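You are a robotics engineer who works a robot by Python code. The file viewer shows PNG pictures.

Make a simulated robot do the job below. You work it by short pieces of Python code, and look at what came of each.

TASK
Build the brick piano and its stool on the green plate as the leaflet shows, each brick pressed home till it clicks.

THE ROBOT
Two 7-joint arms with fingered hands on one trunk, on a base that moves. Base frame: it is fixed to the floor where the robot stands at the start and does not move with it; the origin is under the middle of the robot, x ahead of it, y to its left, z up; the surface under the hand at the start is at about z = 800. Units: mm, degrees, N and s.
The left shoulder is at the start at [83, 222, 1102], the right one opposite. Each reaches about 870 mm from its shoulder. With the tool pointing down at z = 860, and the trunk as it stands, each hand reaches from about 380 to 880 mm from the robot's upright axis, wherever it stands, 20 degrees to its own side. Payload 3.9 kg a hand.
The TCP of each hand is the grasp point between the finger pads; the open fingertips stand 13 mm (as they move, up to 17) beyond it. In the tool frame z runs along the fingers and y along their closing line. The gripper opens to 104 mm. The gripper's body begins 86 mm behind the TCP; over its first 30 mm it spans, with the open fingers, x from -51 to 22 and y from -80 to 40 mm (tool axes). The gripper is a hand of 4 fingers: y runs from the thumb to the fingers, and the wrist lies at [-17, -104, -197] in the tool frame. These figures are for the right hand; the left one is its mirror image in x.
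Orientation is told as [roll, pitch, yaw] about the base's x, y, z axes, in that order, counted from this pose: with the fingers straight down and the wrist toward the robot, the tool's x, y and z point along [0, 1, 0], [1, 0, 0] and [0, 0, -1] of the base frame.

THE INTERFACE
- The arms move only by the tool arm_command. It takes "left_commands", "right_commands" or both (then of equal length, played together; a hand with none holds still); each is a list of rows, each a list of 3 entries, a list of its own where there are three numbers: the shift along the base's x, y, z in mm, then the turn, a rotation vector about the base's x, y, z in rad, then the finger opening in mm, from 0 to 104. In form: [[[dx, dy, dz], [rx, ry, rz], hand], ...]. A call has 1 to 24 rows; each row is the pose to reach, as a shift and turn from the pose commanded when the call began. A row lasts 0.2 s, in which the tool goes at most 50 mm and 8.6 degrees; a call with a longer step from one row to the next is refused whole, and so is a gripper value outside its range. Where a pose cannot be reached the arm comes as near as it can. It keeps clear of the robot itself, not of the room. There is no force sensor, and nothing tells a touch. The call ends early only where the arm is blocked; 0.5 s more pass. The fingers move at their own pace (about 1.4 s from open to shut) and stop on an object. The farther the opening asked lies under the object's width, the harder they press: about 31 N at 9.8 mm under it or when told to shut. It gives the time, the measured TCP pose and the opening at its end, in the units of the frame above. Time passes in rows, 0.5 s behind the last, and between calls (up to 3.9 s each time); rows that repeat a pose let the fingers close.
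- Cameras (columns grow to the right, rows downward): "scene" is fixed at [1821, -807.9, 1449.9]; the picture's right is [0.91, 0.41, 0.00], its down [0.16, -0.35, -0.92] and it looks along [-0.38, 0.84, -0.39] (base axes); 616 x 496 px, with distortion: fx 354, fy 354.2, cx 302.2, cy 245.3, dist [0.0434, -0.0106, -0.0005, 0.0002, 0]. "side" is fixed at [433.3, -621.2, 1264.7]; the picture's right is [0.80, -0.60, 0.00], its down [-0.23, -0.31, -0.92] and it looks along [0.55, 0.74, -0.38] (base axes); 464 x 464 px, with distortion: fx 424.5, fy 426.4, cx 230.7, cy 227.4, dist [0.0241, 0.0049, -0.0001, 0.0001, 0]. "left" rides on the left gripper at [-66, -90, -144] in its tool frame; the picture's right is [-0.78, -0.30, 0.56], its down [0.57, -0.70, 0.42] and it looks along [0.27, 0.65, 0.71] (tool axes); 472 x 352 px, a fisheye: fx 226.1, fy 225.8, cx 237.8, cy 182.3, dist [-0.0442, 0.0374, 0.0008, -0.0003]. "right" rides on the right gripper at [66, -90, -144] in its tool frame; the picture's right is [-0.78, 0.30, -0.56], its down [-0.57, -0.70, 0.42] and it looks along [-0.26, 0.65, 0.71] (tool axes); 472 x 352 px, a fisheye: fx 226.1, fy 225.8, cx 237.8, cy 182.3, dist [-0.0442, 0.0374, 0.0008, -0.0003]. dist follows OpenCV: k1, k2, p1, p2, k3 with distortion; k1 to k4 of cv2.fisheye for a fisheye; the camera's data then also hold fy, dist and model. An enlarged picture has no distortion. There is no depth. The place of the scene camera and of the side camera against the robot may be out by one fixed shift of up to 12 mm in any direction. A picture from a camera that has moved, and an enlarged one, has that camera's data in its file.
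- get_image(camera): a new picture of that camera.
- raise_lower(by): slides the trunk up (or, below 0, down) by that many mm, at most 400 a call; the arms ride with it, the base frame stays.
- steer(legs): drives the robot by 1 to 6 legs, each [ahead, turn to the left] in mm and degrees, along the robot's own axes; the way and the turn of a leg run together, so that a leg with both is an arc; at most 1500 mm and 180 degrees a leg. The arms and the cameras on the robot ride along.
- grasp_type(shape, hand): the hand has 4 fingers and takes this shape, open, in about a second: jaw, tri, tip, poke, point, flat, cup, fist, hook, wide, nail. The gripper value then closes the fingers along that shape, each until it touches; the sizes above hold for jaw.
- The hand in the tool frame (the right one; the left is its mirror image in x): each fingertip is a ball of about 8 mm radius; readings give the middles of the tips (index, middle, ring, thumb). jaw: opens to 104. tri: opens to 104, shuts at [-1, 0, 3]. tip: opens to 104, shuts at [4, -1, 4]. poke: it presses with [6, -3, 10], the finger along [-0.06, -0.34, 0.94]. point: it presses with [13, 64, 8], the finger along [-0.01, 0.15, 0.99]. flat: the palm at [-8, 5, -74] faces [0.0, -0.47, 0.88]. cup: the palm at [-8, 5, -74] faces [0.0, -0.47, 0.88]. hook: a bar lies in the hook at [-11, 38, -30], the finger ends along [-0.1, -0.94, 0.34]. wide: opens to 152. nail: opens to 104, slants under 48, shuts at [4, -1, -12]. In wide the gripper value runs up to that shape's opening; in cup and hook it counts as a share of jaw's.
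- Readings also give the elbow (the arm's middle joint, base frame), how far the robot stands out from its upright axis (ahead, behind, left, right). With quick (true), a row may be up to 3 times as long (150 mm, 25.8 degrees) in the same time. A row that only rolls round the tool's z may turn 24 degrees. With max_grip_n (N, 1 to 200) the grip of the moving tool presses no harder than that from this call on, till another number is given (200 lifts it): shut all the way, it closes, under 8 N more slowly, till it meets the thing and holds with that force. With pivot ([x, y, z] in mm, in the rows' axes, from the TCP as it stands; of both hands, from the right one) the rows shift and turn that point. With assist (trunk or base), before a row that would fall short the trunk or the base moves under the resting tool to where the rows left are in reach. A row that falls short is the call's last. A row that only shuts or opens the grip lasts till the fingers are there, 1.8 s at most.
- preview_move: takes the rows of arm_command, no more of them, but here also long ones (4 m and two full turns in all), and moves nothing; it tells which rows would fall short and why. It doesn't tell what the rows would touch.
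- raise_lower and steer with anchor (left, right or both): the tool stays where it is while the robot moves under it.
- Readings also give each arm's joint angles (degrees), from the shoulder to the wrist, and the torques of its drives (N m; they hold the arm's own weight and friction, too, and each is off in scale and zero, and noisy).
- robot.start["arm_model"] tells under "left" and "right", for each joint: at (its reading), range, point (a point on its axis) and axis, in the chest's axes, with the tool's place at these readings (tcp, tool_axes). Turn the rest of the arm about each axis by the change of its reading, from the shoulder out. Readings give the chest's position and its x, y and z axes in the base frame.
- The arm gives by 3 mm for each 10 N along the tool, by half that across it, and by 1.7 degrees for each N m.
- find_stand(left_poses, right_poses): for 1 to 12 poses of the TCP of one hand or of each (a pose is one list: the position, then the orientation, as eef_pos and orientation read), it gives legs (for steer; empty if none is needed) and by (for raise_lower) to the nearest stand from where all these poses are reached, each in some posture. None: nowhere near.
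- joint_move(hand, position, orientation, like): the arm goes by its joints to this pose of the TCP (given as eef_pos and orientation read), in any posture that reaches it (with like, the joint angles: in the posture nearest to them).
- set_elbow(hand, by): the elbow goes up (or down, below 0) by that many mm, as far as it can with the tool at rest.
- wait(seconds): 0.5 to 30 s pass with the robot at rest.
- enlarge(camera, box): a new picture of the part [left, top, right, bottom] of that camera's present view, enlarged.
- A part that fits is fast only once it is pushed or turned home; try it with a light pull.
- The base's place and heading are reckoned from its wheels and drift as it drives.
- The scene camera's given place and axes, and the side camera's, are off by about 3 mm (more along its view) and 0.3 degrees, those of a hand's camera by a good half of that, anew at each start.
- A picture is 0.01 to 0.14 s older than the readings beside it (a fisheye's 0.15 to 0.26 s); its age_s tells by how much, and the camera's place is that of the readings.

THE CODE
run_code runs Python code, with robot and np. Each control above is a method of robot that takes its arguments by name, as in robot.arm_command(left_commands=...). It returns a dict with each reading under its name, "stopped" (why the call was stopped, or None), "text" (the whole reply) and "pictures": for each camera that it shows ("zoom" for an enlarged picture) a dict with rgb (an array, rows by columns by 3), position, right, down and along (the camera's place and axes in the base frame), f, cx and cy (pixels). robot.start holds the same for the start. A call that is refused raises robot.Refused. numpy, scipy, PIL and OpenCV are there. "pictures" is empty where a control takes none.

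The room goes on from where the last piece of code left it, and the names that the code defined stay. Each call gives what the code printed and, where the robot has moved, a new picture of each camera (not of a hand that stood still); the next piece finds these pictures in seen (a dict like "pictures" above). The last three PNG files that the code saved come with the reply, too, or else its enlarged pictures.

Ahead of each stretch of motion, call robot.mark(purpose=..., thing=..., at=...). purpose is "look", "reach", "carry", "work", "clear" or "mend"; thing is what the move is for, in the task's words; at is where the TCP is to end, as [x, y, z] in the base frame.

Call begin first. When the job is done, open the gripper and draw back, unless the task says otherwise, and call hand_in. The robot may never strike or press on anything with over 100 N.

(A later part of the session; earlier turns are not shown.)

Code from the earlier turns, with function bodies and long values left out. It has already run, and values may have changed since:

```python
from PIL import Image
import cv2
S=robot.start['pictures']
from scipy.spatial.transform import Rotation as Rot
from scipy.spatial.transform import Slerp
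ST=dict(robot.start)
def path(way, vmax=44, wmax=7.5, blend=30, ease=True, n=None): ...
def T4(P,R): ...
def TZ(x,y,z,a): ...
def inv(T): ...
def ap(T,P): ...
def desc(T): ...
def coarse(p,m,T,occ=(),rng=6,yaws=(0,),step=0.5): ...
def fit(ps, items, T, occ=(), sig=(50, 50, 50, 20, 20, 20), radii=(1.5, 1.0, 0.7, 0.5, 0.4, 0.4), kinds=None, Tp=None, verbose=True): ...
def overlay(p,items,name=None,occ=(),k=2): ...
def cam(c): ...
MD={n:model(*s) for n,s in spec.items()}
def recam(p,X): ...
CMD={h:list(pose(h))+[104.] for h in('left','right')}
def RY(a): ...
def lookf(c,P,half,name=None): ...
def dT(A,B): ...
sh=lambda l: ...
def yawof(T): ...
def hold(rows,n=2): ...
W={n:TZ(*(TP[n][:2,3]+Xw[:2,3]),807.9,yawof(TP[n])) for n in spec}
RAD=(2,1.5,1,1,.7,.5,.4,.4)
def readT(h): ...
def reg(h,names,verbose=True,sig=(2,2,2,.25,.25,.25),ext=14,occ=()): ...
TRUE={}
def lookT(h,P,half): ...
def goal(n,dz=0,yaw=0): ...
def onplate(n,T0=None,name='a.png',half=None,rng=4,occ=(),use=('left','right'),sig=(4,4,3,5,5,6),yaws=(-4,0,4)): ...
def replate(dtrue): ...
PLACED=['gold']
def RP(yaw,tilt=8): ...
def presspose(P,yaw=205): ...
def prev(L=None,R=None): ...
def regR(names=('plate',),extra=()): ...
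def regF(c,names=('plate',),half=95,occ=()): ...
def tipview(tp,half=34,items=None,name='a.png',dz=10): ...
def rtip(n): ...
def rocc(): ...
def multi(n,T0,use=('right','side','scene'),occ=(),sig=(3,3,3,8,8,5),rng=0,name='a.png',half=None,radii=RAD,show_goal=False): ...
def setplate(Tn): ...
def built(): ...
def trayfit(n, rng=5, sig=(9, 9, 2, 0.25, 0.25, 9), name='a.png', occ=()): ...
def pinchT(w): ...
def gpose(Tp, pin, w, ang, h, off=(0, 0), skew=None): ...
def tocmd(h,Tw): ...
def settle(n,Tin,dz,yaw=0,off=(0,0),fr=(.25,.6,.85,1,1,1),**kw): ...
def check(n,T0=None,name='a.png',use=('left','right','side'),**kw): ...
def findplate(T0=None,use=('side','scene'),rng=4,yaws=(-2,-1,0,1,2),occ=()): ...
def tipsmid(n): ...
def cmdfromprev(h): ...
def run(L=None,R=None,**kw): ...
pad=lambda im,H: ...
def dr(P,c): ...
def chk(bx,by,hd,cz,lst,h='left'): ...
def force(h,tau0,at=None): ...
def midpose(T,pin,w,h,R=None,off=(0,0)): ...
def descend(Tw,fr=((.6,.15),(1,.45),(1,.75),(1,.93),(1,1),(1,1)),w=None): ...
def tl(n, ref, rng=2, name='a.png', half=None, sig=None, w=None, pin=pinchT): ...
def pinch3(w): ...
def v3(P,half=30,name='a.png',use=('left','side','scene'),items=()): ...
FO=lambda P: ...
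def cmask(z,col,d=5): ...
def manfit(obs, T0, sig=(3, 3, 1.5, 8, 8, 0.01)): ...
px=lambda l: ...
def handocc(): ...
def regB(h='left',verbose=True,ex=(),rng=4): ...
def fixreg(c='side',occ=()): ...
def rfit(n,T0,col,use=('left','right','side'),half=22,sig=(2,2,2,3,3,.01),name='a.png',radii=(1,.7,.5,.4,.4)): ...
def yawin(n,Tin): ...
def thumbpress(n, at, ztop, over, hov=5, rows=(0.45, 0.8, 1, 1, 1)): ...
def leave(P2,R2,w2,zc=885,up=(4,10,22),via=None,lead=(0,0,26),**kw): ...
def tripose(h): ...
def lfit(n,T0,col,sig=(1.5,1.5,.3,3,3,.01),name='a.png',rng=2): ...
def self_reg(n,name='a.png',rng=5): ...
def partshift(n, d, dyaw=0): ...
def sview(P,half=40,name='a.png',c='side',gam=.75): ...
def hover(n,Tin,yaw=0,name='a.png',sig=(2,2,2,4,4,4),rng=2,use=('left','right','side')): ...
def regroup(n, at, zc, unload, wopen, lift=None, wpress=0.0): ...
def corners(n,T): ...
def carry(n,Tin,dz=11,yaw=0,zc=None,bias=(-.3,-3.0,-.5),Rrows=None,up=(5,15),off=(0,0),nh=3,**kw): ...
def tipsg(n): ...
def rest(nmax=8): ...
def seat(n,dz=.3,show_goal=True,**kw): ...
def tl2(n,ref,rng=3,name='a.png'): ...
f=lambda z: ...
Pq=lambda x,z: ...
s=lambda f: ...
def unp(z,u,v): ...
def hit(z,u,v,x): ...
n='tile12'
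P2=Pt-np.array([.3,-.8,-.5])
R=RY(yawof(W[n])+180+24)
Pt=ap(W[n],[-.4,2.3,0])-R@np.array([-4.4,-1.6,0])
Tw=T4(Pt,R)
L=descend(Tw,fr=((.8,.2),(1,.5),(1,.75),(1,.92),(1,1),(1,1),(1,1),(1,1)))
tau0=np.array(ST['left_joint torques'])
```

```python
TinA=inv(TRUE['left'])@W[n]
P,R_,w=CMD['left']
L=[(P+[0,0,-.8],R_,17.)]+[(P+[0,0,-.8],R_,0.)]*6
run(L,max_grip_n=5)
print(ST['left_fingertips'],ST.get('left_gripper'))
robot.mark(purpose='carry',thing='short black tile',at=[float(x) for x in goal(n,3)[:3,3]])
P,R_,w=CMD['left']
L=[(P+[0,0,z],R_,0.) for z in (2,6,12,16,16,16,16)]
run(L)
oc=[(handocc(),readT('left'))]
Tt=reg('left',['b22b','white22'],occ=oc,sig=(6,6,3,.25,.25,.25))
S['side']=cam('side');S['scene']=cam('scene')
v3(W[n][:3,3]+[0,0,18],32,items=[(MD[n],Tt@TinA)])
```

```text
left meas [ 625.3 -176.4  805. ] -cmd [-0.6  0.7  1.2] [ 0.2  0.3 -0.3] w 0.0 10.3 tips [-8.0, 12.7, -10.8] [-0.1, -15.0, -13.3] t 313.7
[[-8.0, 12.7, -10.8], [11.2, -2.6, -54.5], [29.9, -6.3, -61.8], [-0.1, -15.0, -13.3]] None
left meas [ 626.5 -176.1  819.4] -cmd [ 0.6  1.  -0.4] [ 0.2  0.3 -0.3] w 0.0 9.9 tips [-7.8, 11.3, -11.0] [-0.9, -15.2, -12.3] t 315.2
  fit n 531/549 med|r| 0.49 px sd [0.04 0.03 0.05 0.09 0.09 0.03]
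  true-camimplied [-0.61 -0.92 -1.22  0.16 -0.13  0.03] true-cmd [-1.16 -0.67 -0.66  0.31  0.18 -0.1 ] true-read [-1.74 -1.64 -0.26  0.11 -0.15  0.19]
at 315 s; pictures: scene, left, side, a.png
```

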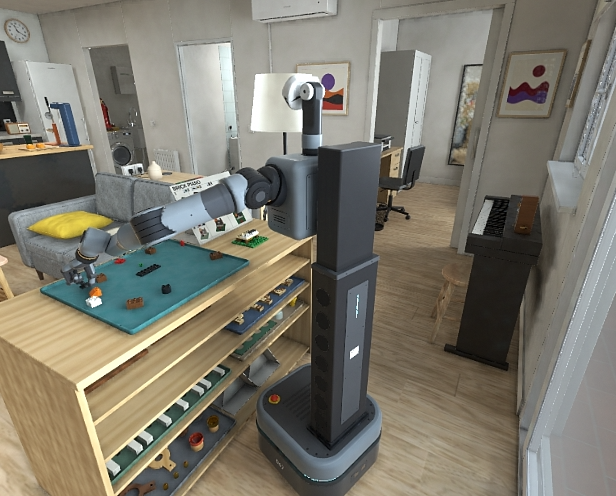

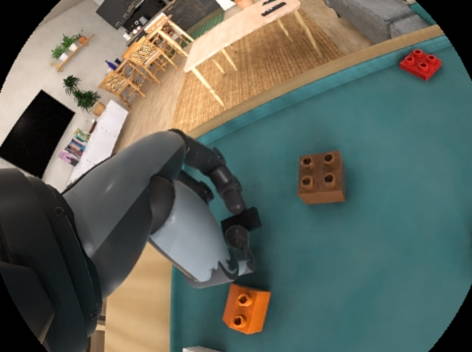

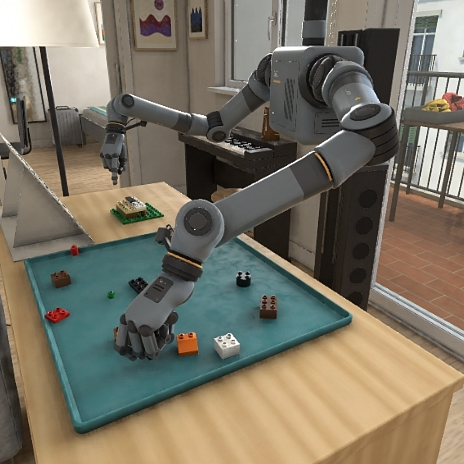

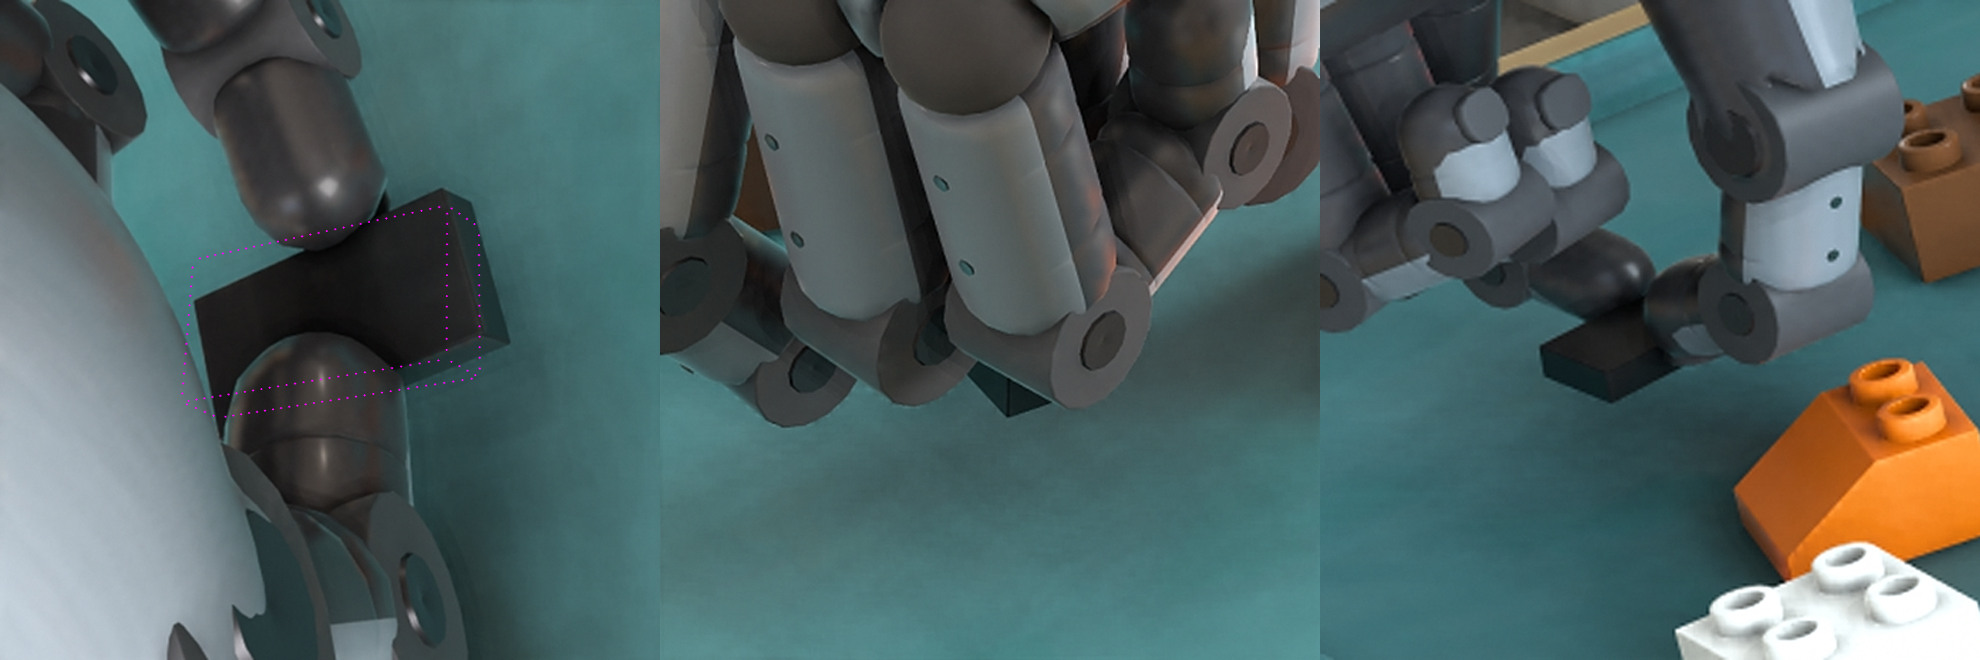

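```python
def locz(c,P,half,refs,occ=()):
    # fixed-camera picture, its camera shifted so that the neighbours 'refs' fit
    P=np.array(P); z0=lookf(c,np.mean([W[k][:3,3] for k in refs],0)+FO(P)+[0,0,10],max(40,max(np.linalg.norm(W[k][:2,3]-np.mean([W[j][:2,3] for j in refs],0)) for k in refs)+35))
    C=T4(P,np.eye(3)); it=[(MD[k],inv(C)@W[k]) for k in refs]; T0=TZ(*FO(P),0)@C
    T=fit(z0,it,T0,sig=(3,3,.2,.02,.02,.05),radii=(3,2,1.5,1,.7),Tp=T0,occ=occ,verbose=False); X=T@inv(C); print(c,'local offset',dT(T,C)[:3])
    return recam(lookf(c,ap(X,P),half),X)
c0=(Tt@TinA)[:3,3]
zs=[lookT('left',c0+[0,0,3],30)]+[locz(c,c0+[0,0,3],30,['white22','orange']) for c in('side','scene')]
oc=[(handocc(),Tt)]
T0=Tt@TinA@TZ(0,0,-1,12)
T=coarse(zs[0],MD[n],T0,occ=oc,rng=3,yaws=(-4,-2,0,2,4)); T=fit(zs[0],MD[n],T,occ=oc,sig=(2,2,1,6,6,8),radii=RAD,Tp=T0); print(desc(T))
T=fit(zs,MD[n],T,occ=oc,sig=(2,2,2,6,6,8),radii=RAD,Tp=T); print(desc(T))
Tin=inv(Tt)@T; print(ap(inv(Tin),np.array(ST['left_fingertips'])[[0,3]]).round(1))
def ov3(zs,items,oc=(),name='a.png'):
    ims=[overlay(z,items,occ=oc) for z in zs]; Image.fromarray(np.hstack([cv2.resize(im[:,(im.shape[1]-im.shape[0])//2:][:,:im.shape[0]],(640,640),interpolation=cv2.INTER_AREA) for im in ims])).save(name)
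ov3(zs,[(MD[n],T)],oc)
```

```text
side local offset [ 3.64 -3.24 -0.05]
scene local offset [-0.31 -5.63  0.01]
  fit n 68/68 med|r| 0.33 px sd [0.36 0.38 0.62 0.77 1.05 0.41]
[ 624.08 -174.51  820.91    0.01    7.17    5.91]
  fit n 154/206 med|r| 0.38 px sd [0.08 0.11 0.1  0.54 0.64 0.29]
[ 624.23 -174.51  821.11   -0.67    7.03    6.32]
[[-13.4   2.2   7.5]
 [ 13.6   0.3  12.1]]
at 315 s; pictures: a.png
```

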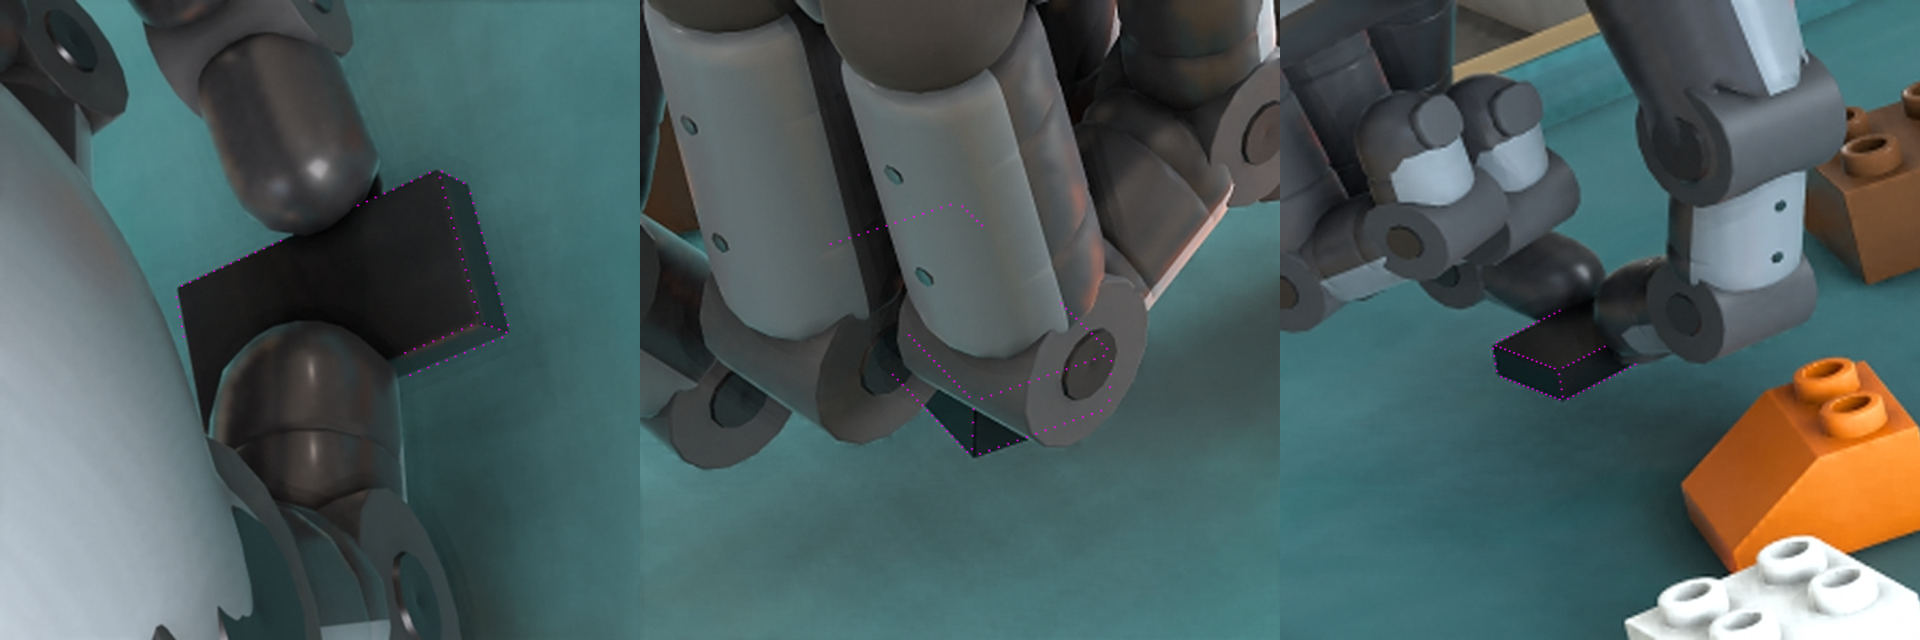

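```python
Tw=goal(n,10)@inv(Tin); P,R_,w=CMD['left']; Rc=Tw[:3,:3]@TRUE['left'][:3,:3].T@R_; Pc=Tw[:3,3]-np.array([.3,-3.0,-.3])
Rm=Slerp([0,1],Rot.from_matrix([R_,Rc])); u=(Pc-P)*[1,1,0]; u/=np.linalg.norm(u)
def smooth(wayp,nr,blend=14,ramp=3.5):
    d=path(wayp,vmax=4,wmax=.8,blend=blend,ease=False); d=[wayp[0]]+d; k=np.arange(1,nr+1)
    v=np.minimum(1,np.minimum((k-.3)/ramp,(nr-k+.5)/ramp)); s=np.cumsum(v)/v.sum()*(len(d)-1)
    out=[]
    for x in s:
        i=min(int(x),len(d)-2); f=x-i; out.append((d[i][0]*(1-f)+d[i+1][0]*f,Slerp([0,1],Rot.from_matrix([d[i][1],d[i+1][1]]))(min(f,1)).as_matrix(),d[i][2]*(1-f)+d[i+1][2]*f))
    return out
L=smooth([(P,R_,w),(P+[0,0,24],R_,w),(np.r_[(P+u*40)[:2],852],Rm(.05).as_matrix(),w),(Pc-u*25+[0,0,8],Rc,w),(Pc,Rc,w)],21)
L=hold(L,3); print(len(L),[np.round(l[0]).tolist() for l in L],max(np.linalg.norm(L[i+1][0]-L[i][0]) for i in range(20))); assert prev(L)
run(L)
print(ST['left_fingertips'])
Tin=hover(n,Tin)
```

```text
24 [[626.0, -177.0, 828.0], [628.0, -172.0, 842.0], [637.0, -146.0, 850.0], [650.0, -109.0, 852.0], [664.0, -72.0, 852.0], [677.0, -35.0, 853.0], [690.0, 2.0, 853.0], [703.0, 39.0, 853.0], [717.0, 76.0, 853.0], [730.0, 113.0, 853.0], [743.0, 150.0, 854.0], [757.0, 188.0, 854.0], [770.0, 225.0, 854.0], [783.0, 262.0, 854.0], [797.0, 299.0, 854.0], [810.0, 336.0, 855.0], [823.0, 373.0, 855.0], [836.0, 410.0, 855.0], [846.0, 436.0, 853.0], [851.0, 452.0, 849.0], [853.0, 457.0, 847.0], [853.0, 457.0, 847.0], [853.0, 457.0, 847.0], [853.0, 457.0, 847.0]] 39.41800341004957
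every row is in reach
left meas [852.  456.7 845.1] -cmd [-1.1 -0.  -2.1] [0.1 0.1 0. ] w 0.0 9.9 tips [-7.7, 10.3, -12.4] [-0.1, -14.5, -13.5] t 320.1
[[-7.7, 10.3, -12.4], [11.2, -2.6, -54.5], [30.5, -4.8, -63.4], [-0.1, -14.5, -13.5]]
  fit n 8216/8879 med|r| 0.30 px sd [0.02 0.01 0.05 0.04 0.04 0.02]
  true-camimplied [-0.01 -2.86 -0.2   0.24 -0.02  0.19] true-cmd [-0.07 -3.8  -2.8   0.23  0.17  0.17] true-read [ 1.06 -3.77 -0.75  0.11  0.03  0.14]
  fit n 68/69 med|r| 0.27 px sd [0.33 0.38 0.73 0.66 0.93 0.31]
tile12 [851.95 455.21 844.39   0.5   -0.47  -0.84] slip in tool axes [ 0.82  1.11  1.82  0.58 -0.46  0.35] tips [[-11.8, 3.3, 11.0], [13.7, 0.5, 15.0]]
left only [-1.09 -1.8   5.57  0.49 -0.45 -0.06]
  fit n 192/210 med|r| 0.65 px sd [0.07 0.11 0.08 0.33 0.56 0.22]
tile12 in goal frame [-0.17 -0.32  8.02  2.57 -0.14 -0.25]
at 320 s; pictures: scene, left, side, a.png
```

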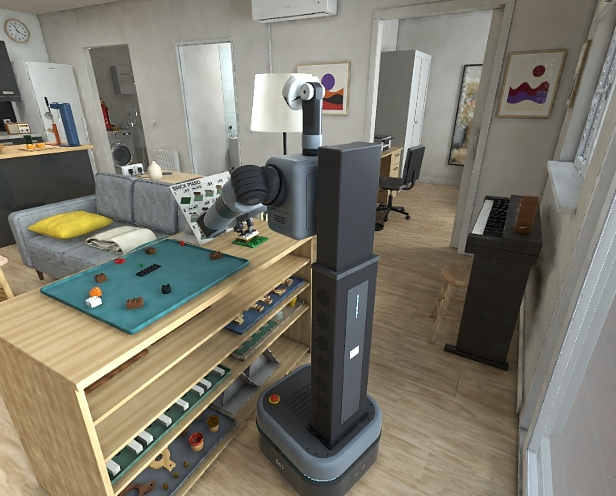

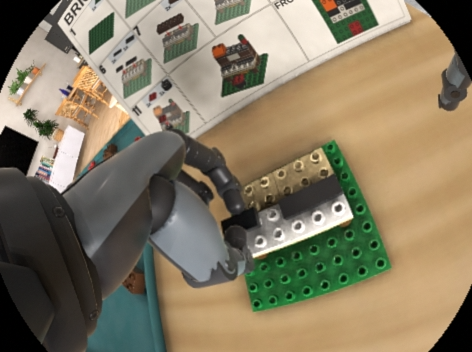

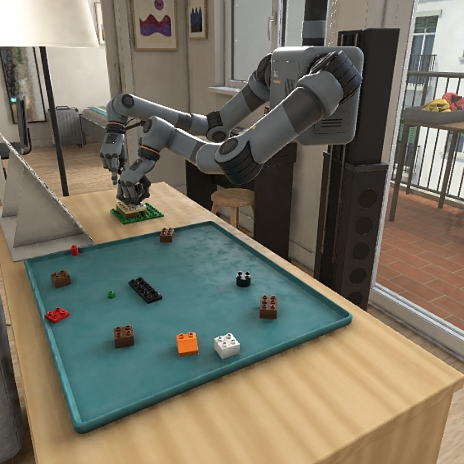

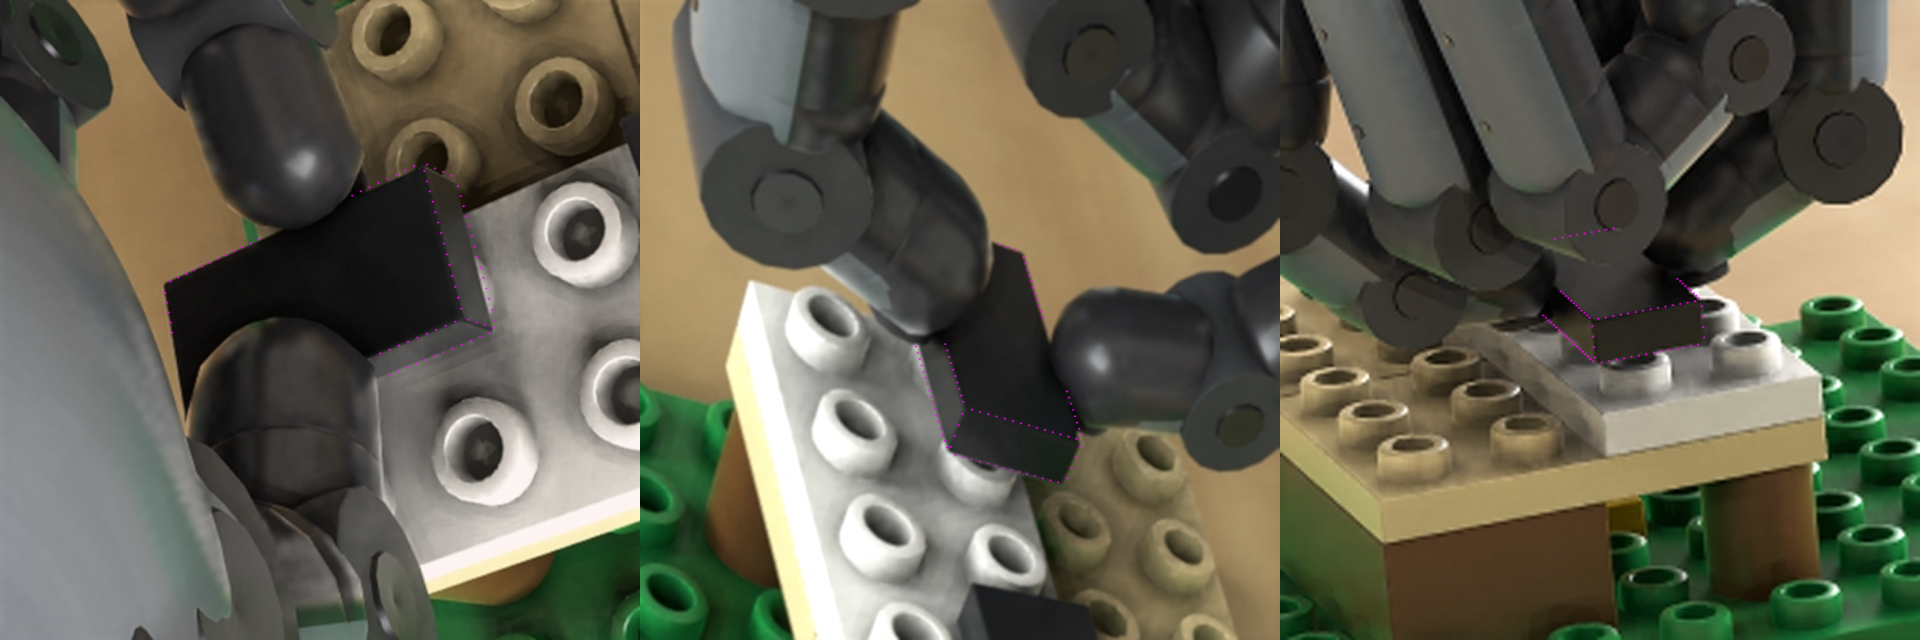

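```python
settle(n,Tin,4.6)
Tin=hover(n,Tin)
```

```text
step [ 0.18  0.21 -3.26]
left meas [854.3 457.1 841. ] -cmd [ 1.   0.2 -2.9] [ 0.3 -0.2 -0.2] w 0.0 9.9 tips [-7.7, 10.3, -12.4] [-0.1, -14.5, -13.5] t 321.4
  fit n 8308/8942 med|r| 0.30 px sd [0.02 0.01 0.04 0.05 0.04 0.02]
  true-camimplied [ 0.63 -2.92 -1.36  0.13  0.09  0.2 ] true-cmd [ 1.1  -3.39 -1.89  0.55  0.04 -0.09] true-read [ 0.11 -3.54  1.    0.27  0.21  0.11]
  fit n 65/69 med|r| 0.28 px sd [0.37 0.44 0.78 0.67 1.   0.33]
tile12 [853.35 455.84 842.01  -1.78  -0.7   -0.92] slip in tool axes [ 1.25  1.41  2.25  0.14  2.16 -0.35] tips [[-11.8, 3.3, 11.0], [13.7, 0.5, 14.9]]
left only [ 0.31 -1.14  3.19 -1.79 -0.68 -0.13]
  fit n 201/211 med|r| 0.72 px sd [0.07 0.1  0.07 0.31 0.53 0.22]
tile12 in goal frame [ 1.36  0.1   5.42 -0.26 -2.19 -0.69]
at 321 s; pictures: scene, side, a.png
```

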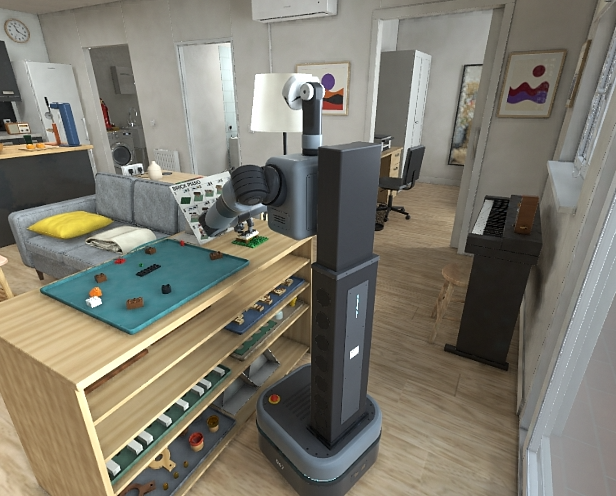

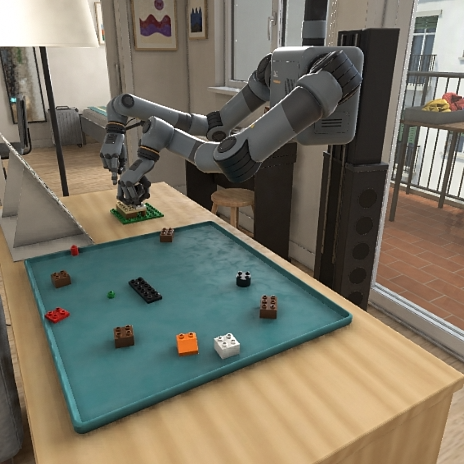

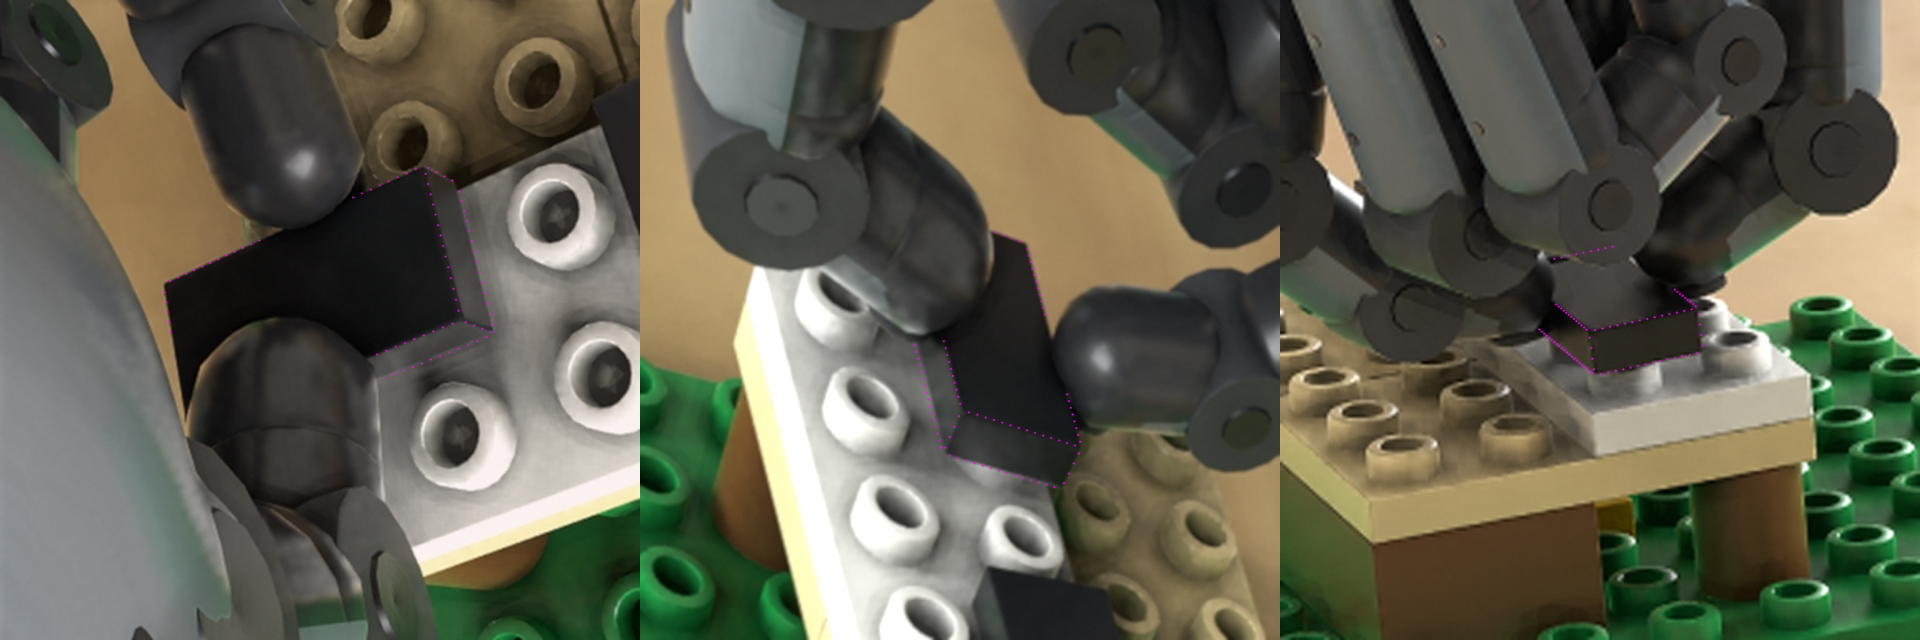

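```python
P,R_,w=CMD['left']; d=np.array([-1.05,0,0])
tau0=np.array(ST['left_joint torques'])
L=[(P+d+[0,0,z],R_,w) for z in (-.3,-1.3,-2.4,-3.5,-4.4,-4.4,-4.4,-4.4)]
run(L); print(force('left',tau0)); print(ST['left_fingertips'])
Tin=hover(n,Tin)
```

```text
left meas [852.7 457.8 841.6] -cmd [0.4 0.9 2.1] [ 0.5 -0.  -0.1] w 0.0 9.9 tips [-7.7, 10.3, -12.4] [-0.1, -14.5, -13.5] t 323.1
[-0.   2.   0.4]
[[-7.7, 10.3, -12.4], [11.2, -2.6, -54.5], [30.5, -4.8, -63.4], [-0.1, -14.5, -13.5]]
  fit n 8378/9040 med|r| 0.31 px sd [0.02 0.01 0.04 0.04 0.04 0.02]
  true-camimplied [ 0.54 -3.4  -0.1   0.24  0.22  0.2 ] true-cmd [ 1.02 -3.28  0.26  0.59  0.06  0.04] true-read [ 0.58 -4.14 -1.84  0.12  0.1   0.11]
  fit n 65/69 med|r| 0.34 px sd [0.4  0.47 0.83 0.67 1.02 0.34]
tile12 [852.45 456.1  840.16  -1.19  -1.41  -0.69] slip in tool axes [ 0.82  1.22  1.76 -0.92  0.72 -0.76] tips [[-11.9, 3.2, 10.7], [13.7, 0.5, 14.3]]
left only [-0.6  -0.9   1.33 -1.2  -1.39  0.09]
  fit n 192/212 med|r| 0.65 px sd [0.07 0.1  0.07 0.33 0.54 0.24]
tile12 in goal frame [ 0.31  0.21  3.25  0.11 -2.71 -0.43]
at 323 s; pictures: scene, side, a.png
```

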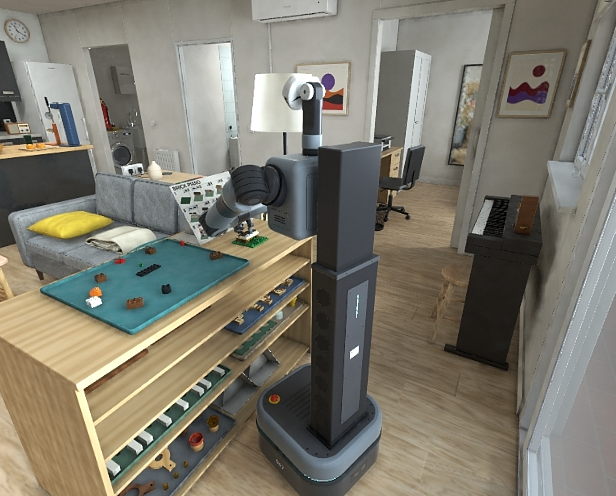

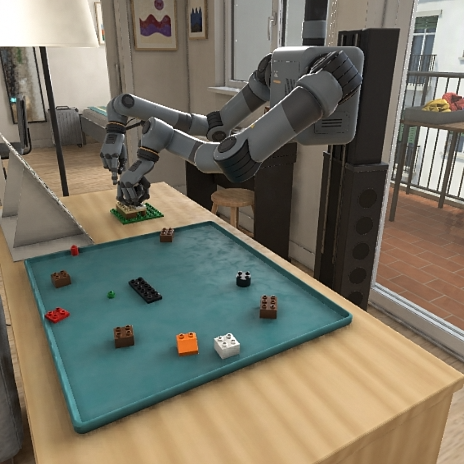

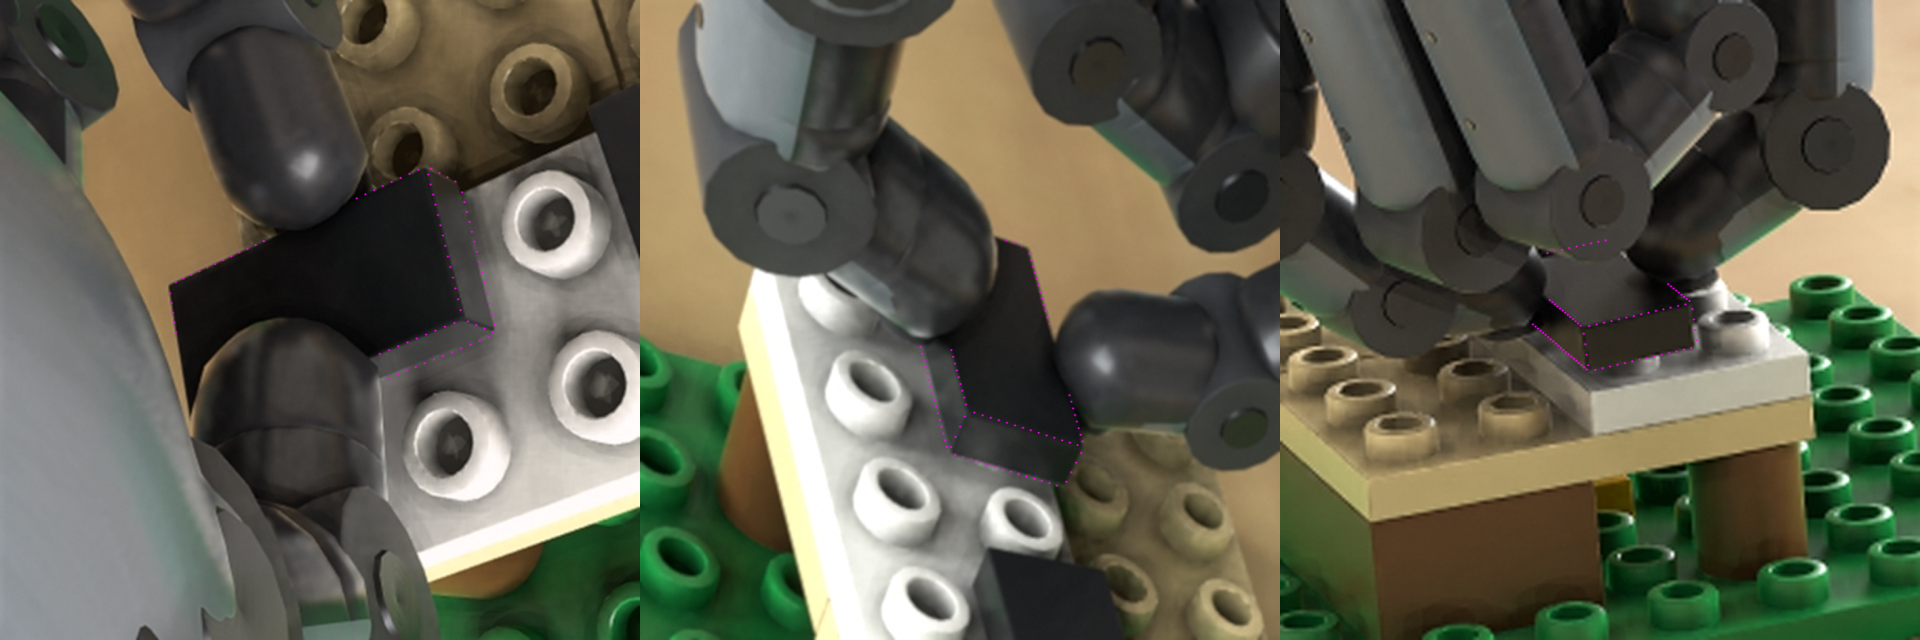

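```python
def nailregroup(n,ztop,un=1.):
    P,R_,w=CMD['left']; mid=np.array([-4.2,-2.2,-13.7])
    Rp=RY(yawof(goal(n))+180+12)@Rot.from_euler('x',-3,degrees=True).as_matrix()
    Pp=ap(goal(n),[0,0,ztop+8.3+3.5])-Rp@mid-np.array([.6,-3.1,-.5])
    sl=Slerp([0,1],Rot.from_matrix([R_,Rp])); s=lambda f:sl(f).as_matrix(); d=Pp-P; print(d.round(1))
    return [(P+[0,0,un*.5],R_,14),(P+[0,0,un],R_,17),(P+[0,0,un+2],R_,17),(P+[0,0,d[2]*.7],s(.2),17),(P+[d[0]*.5,d[1]*.5,d[2]+1],s(.6),12),(Pp+[0,0,1],Rp,0),(Pp,Rp,0),(Pp,Rp,0),(Pp,Rp,0),(Pp,Rp,0),(Pp,Rp,0)]
L=nailregroup(n,9.5,un=.6); assert prev(L)
robot.mark(purpose='work',thing='short black tile',at=[float(x) for x in L[-1][0]-[0,0,8]])
run(L,max_grip_n=10)
T=check(n,goal(n,3),sig=(1,1,3,3,3,1)); tipsg(n)
```

```text
[-1.8 -1.5  7.6]
every row is in reach
left meas [850.9 455.9 846.4] -cmd [ 0.5  0.5 -0.7] [ 0. -0. -0.] w 0 0.0 tips [-6.8, 1.6, -13.5] [0.6, -7.1, -14.7] t 326.4
  fit n 8501/9239 med|r| 0.32 px sd [0.02 0.01 0.04 0.04 0.04 0.02]
  true-camimplied [ 0.44 -3.52 -0.74  0.26  0.15  0.29] true-cmd [-0.1  -3.33 -1.07  0.15  0.06  0.2 ] true-read [-0.58 -3.83 -0.41  0.15  0.06  0.21]
  fit n 234/248 med|r| 0.61 px sd [0.08 0.1  0.05 0.3  0.5  0.24]
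tile12 in goal frame [-0.19 -0.03  3.3  -0.72 -0.1  -0.22]
  tips in goal frame [[-5.0, 1.5, 20.8], [5.2, -3.9, 21.5]]
tips [[-5.0, 1.5, 20.8], [5.2, -14.6, 57.1], [5.2, -3.9, 21.5]] mean [ 1.8 -5.7 33.1]
at 326 s; pictures: scene, left, side, a.png
```

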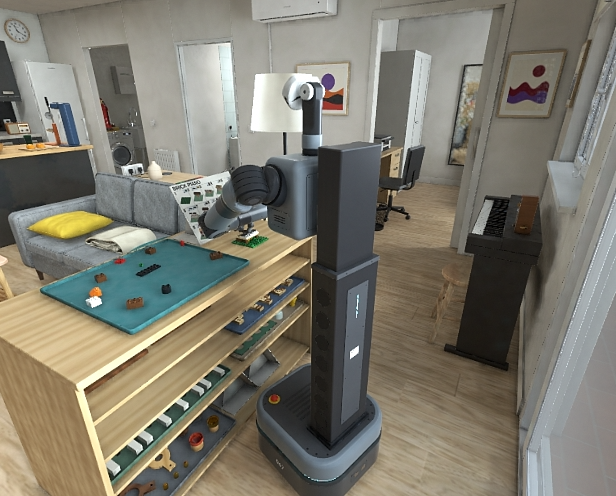

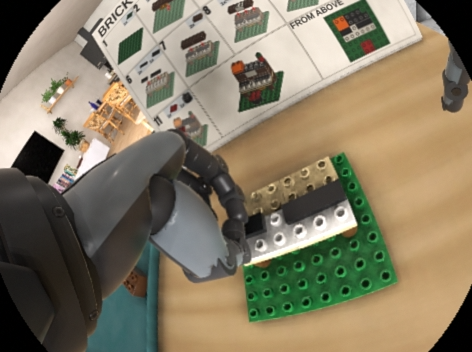

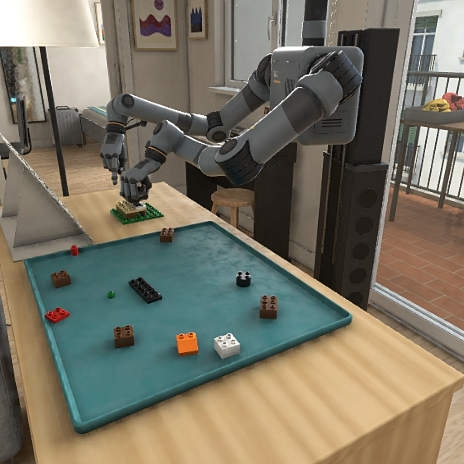

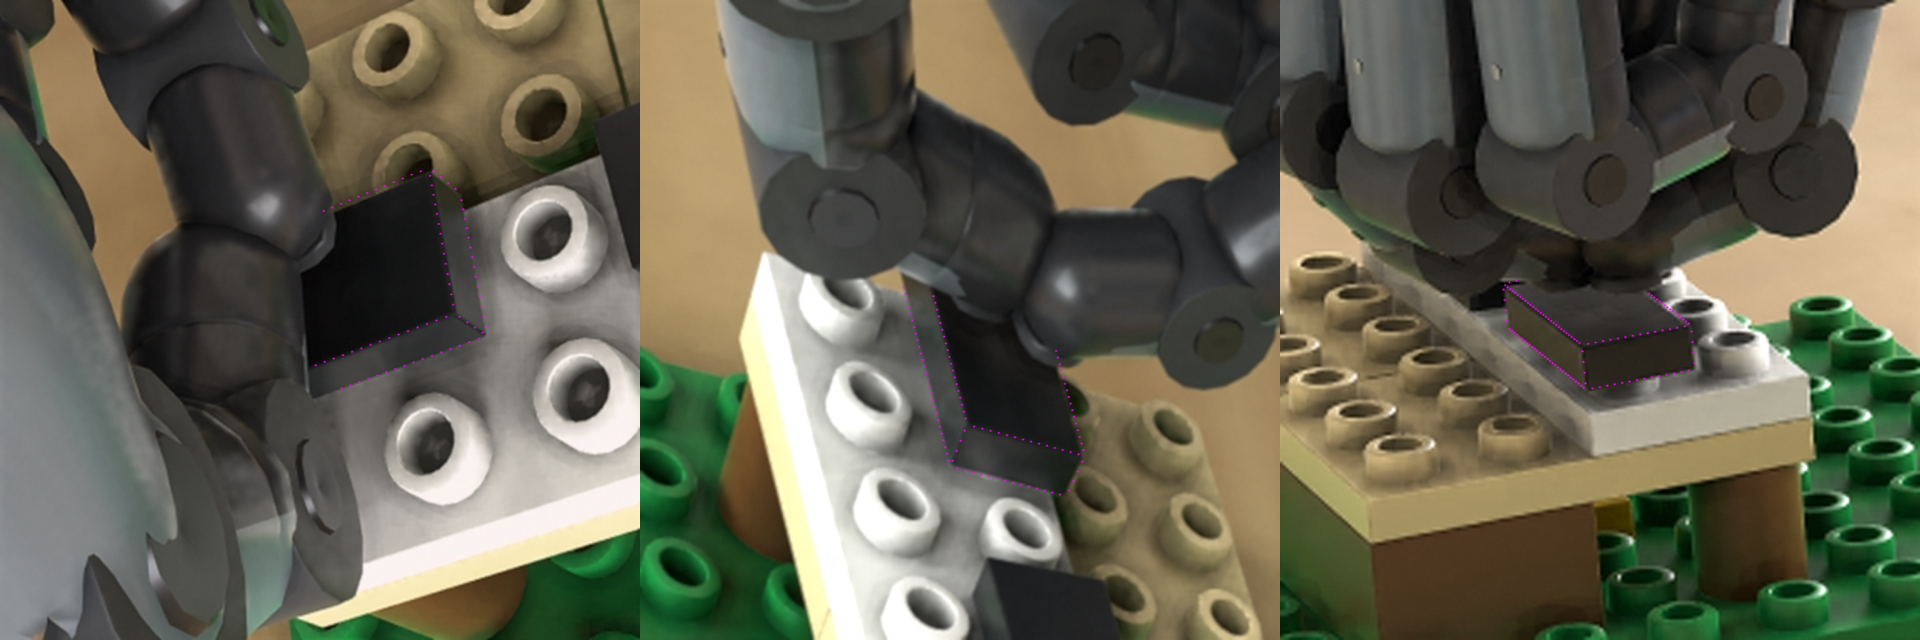

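```python
P,R_,w=CMD['left']; tau0=np.array(ST['left_joint torques'])
L=[(P+[0,.6,-z],R_,w) for z in (2.5,5.5,9,12.5,15.5,15.5,15.5,15.5)]
run(L); print(force('left',tau0))
T=seat(n)
```

```text
left meas [851.6 456.8 838.3] -cmd [1.2 0.8 6.7] [ 0.5  0.2 -0. ] w 0 0.0 tips [-6.8, 1.6, -13.5] [0.6, -7.6, -15.6] t 328.2
[-3.1  4.3  8.5]
  fit n 6076/6467 med|r| 0.58 px sd [0.03 0.04 0.01 0.01 0.01 0.04]
plate [861.39 489.   800.45   0.01  -0.02  -0.9 ] moved [-0.12  0.11  0.02 -0.   -0.   -0.12]
  fit n 8399/9102 med|r| 0.33 px sd [0.02 0.01 0.04 0.04 0.04 0.02]
  true-camimplied [ 0.24 -3.07 -0.12  0.27  0.06  0.02] true-cmd [ 1.34 -2.96  6.66  0.54  0.29  0.07] true-read [ 0.15 -3.76 -0.08  0.07  0.09  0.11]
  fit n 199/203 med|r| 0.78 px sd [0.1  0.11 0.07 0.36 0.56 0.26]
tile12 in goal frame [-0.02 -0.01  0.01  0.31  0.6   0.08]
  tips in goal frame [[-3.3, 2.2, 13.0], [7.4, -3.1, 14.5]]
tips [[-3.3, 2.2, 13.0], [6.6, -14.3, 55.9], [7.4, -3.1, 14.5]] mean [ 3.6 -5.  27.8]
{'front-right': 0.01, 'front-left': -0.16, 'back-right': 0.18, 'back-left': 0.0}
at 328 s; pictures: scene, left, side, a.png
```

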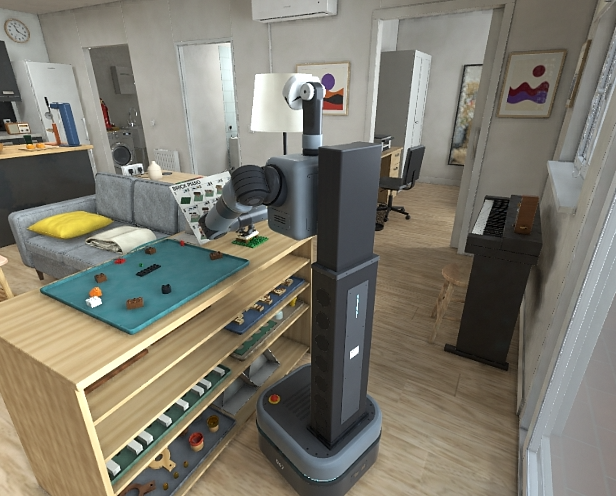

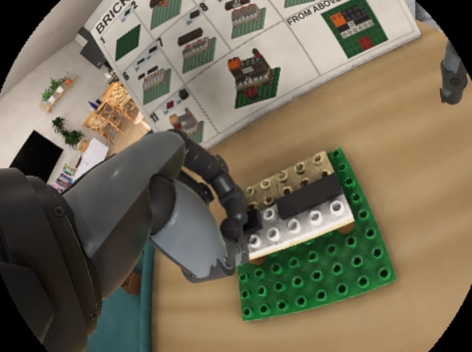

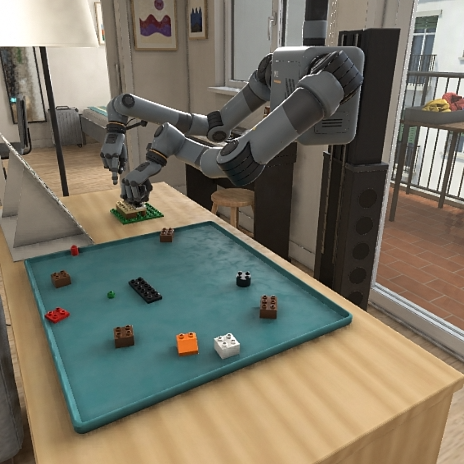

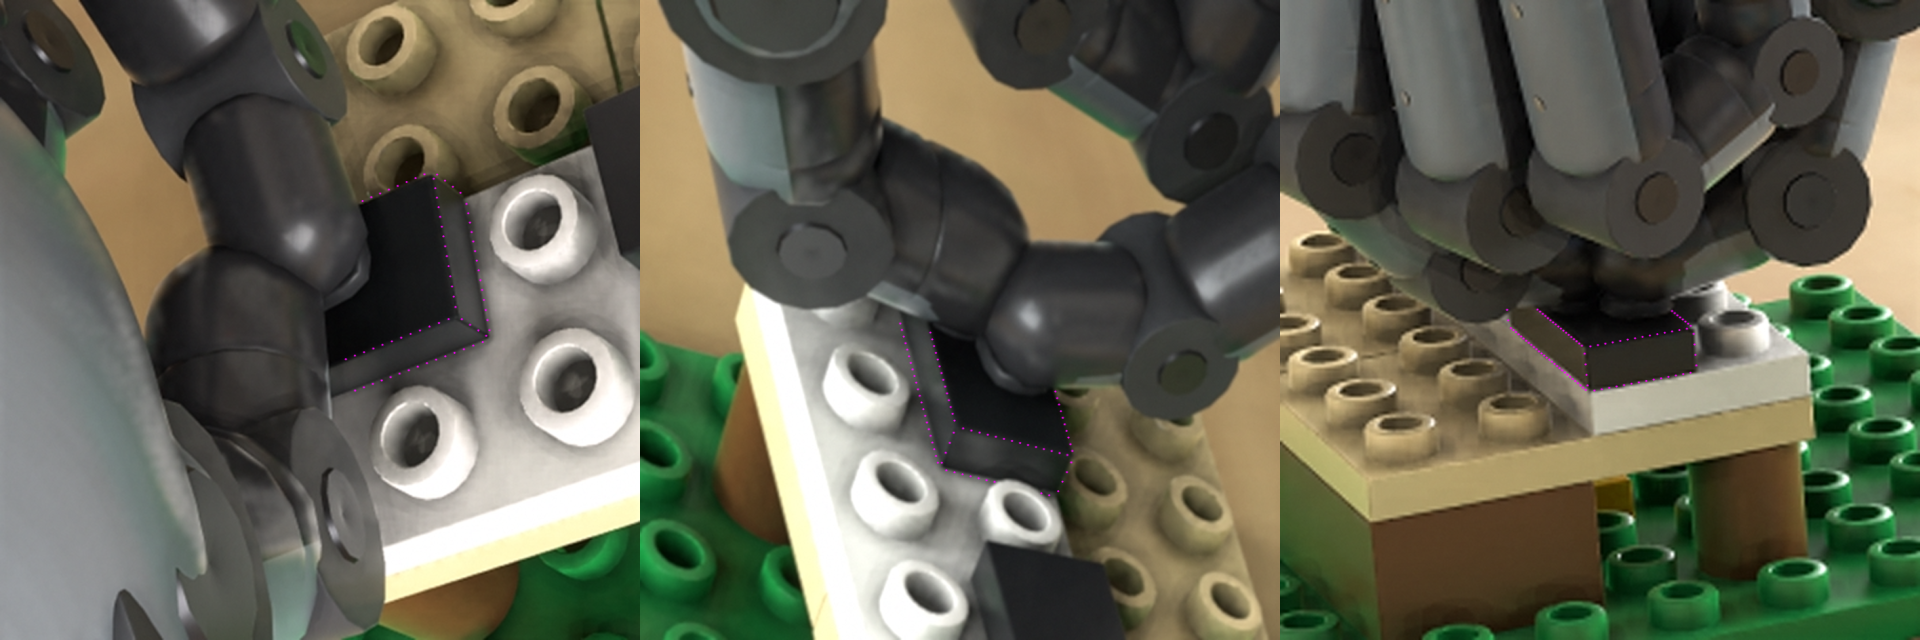

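```python
PLACED.append(n); W[n]=goal(n)
T=multi('tile13',goal('tile13',.1),use=('left','right','scene'),occ=[(MD[k],W[k]) for k in ['plate']+PLACED if k!='tile13'],sig=(1,1,3,3,3,1),name='b.png',show_goal=True); print(corners('tile13',T))
z=robot.enlarge(camera='left',box=[90,0,440,160])['pictures']['zoom']; z1=robot.enlarge(camera='left',box=[130,0,300,120])['pictures']['zoom']; z2=robot.enlarge(camera='left',box=[290,0,400,70])['pictures']['zoom']
Image.fromarray(np.hstack([cv2.resize(np.asarray(q['rgb']),(950,950),interpolation=cv2.INTER_CUBIC) for q in (z1,z2)])).save('a.png')
```

```text
fit n 343/352 med|r| 0.53 px sd [0.09 0.05 0.11 0.25 0.5  0.2 ]
tile13 in goal frame [-0.13  0.17  0.05  0.5   0.71  0.33]
{'front-right': 0.17, 'front-left': -0.25, 'back-right': 0.36, 'back-left': -0.06}
at 328 s; pictures: b.png, a.png
```

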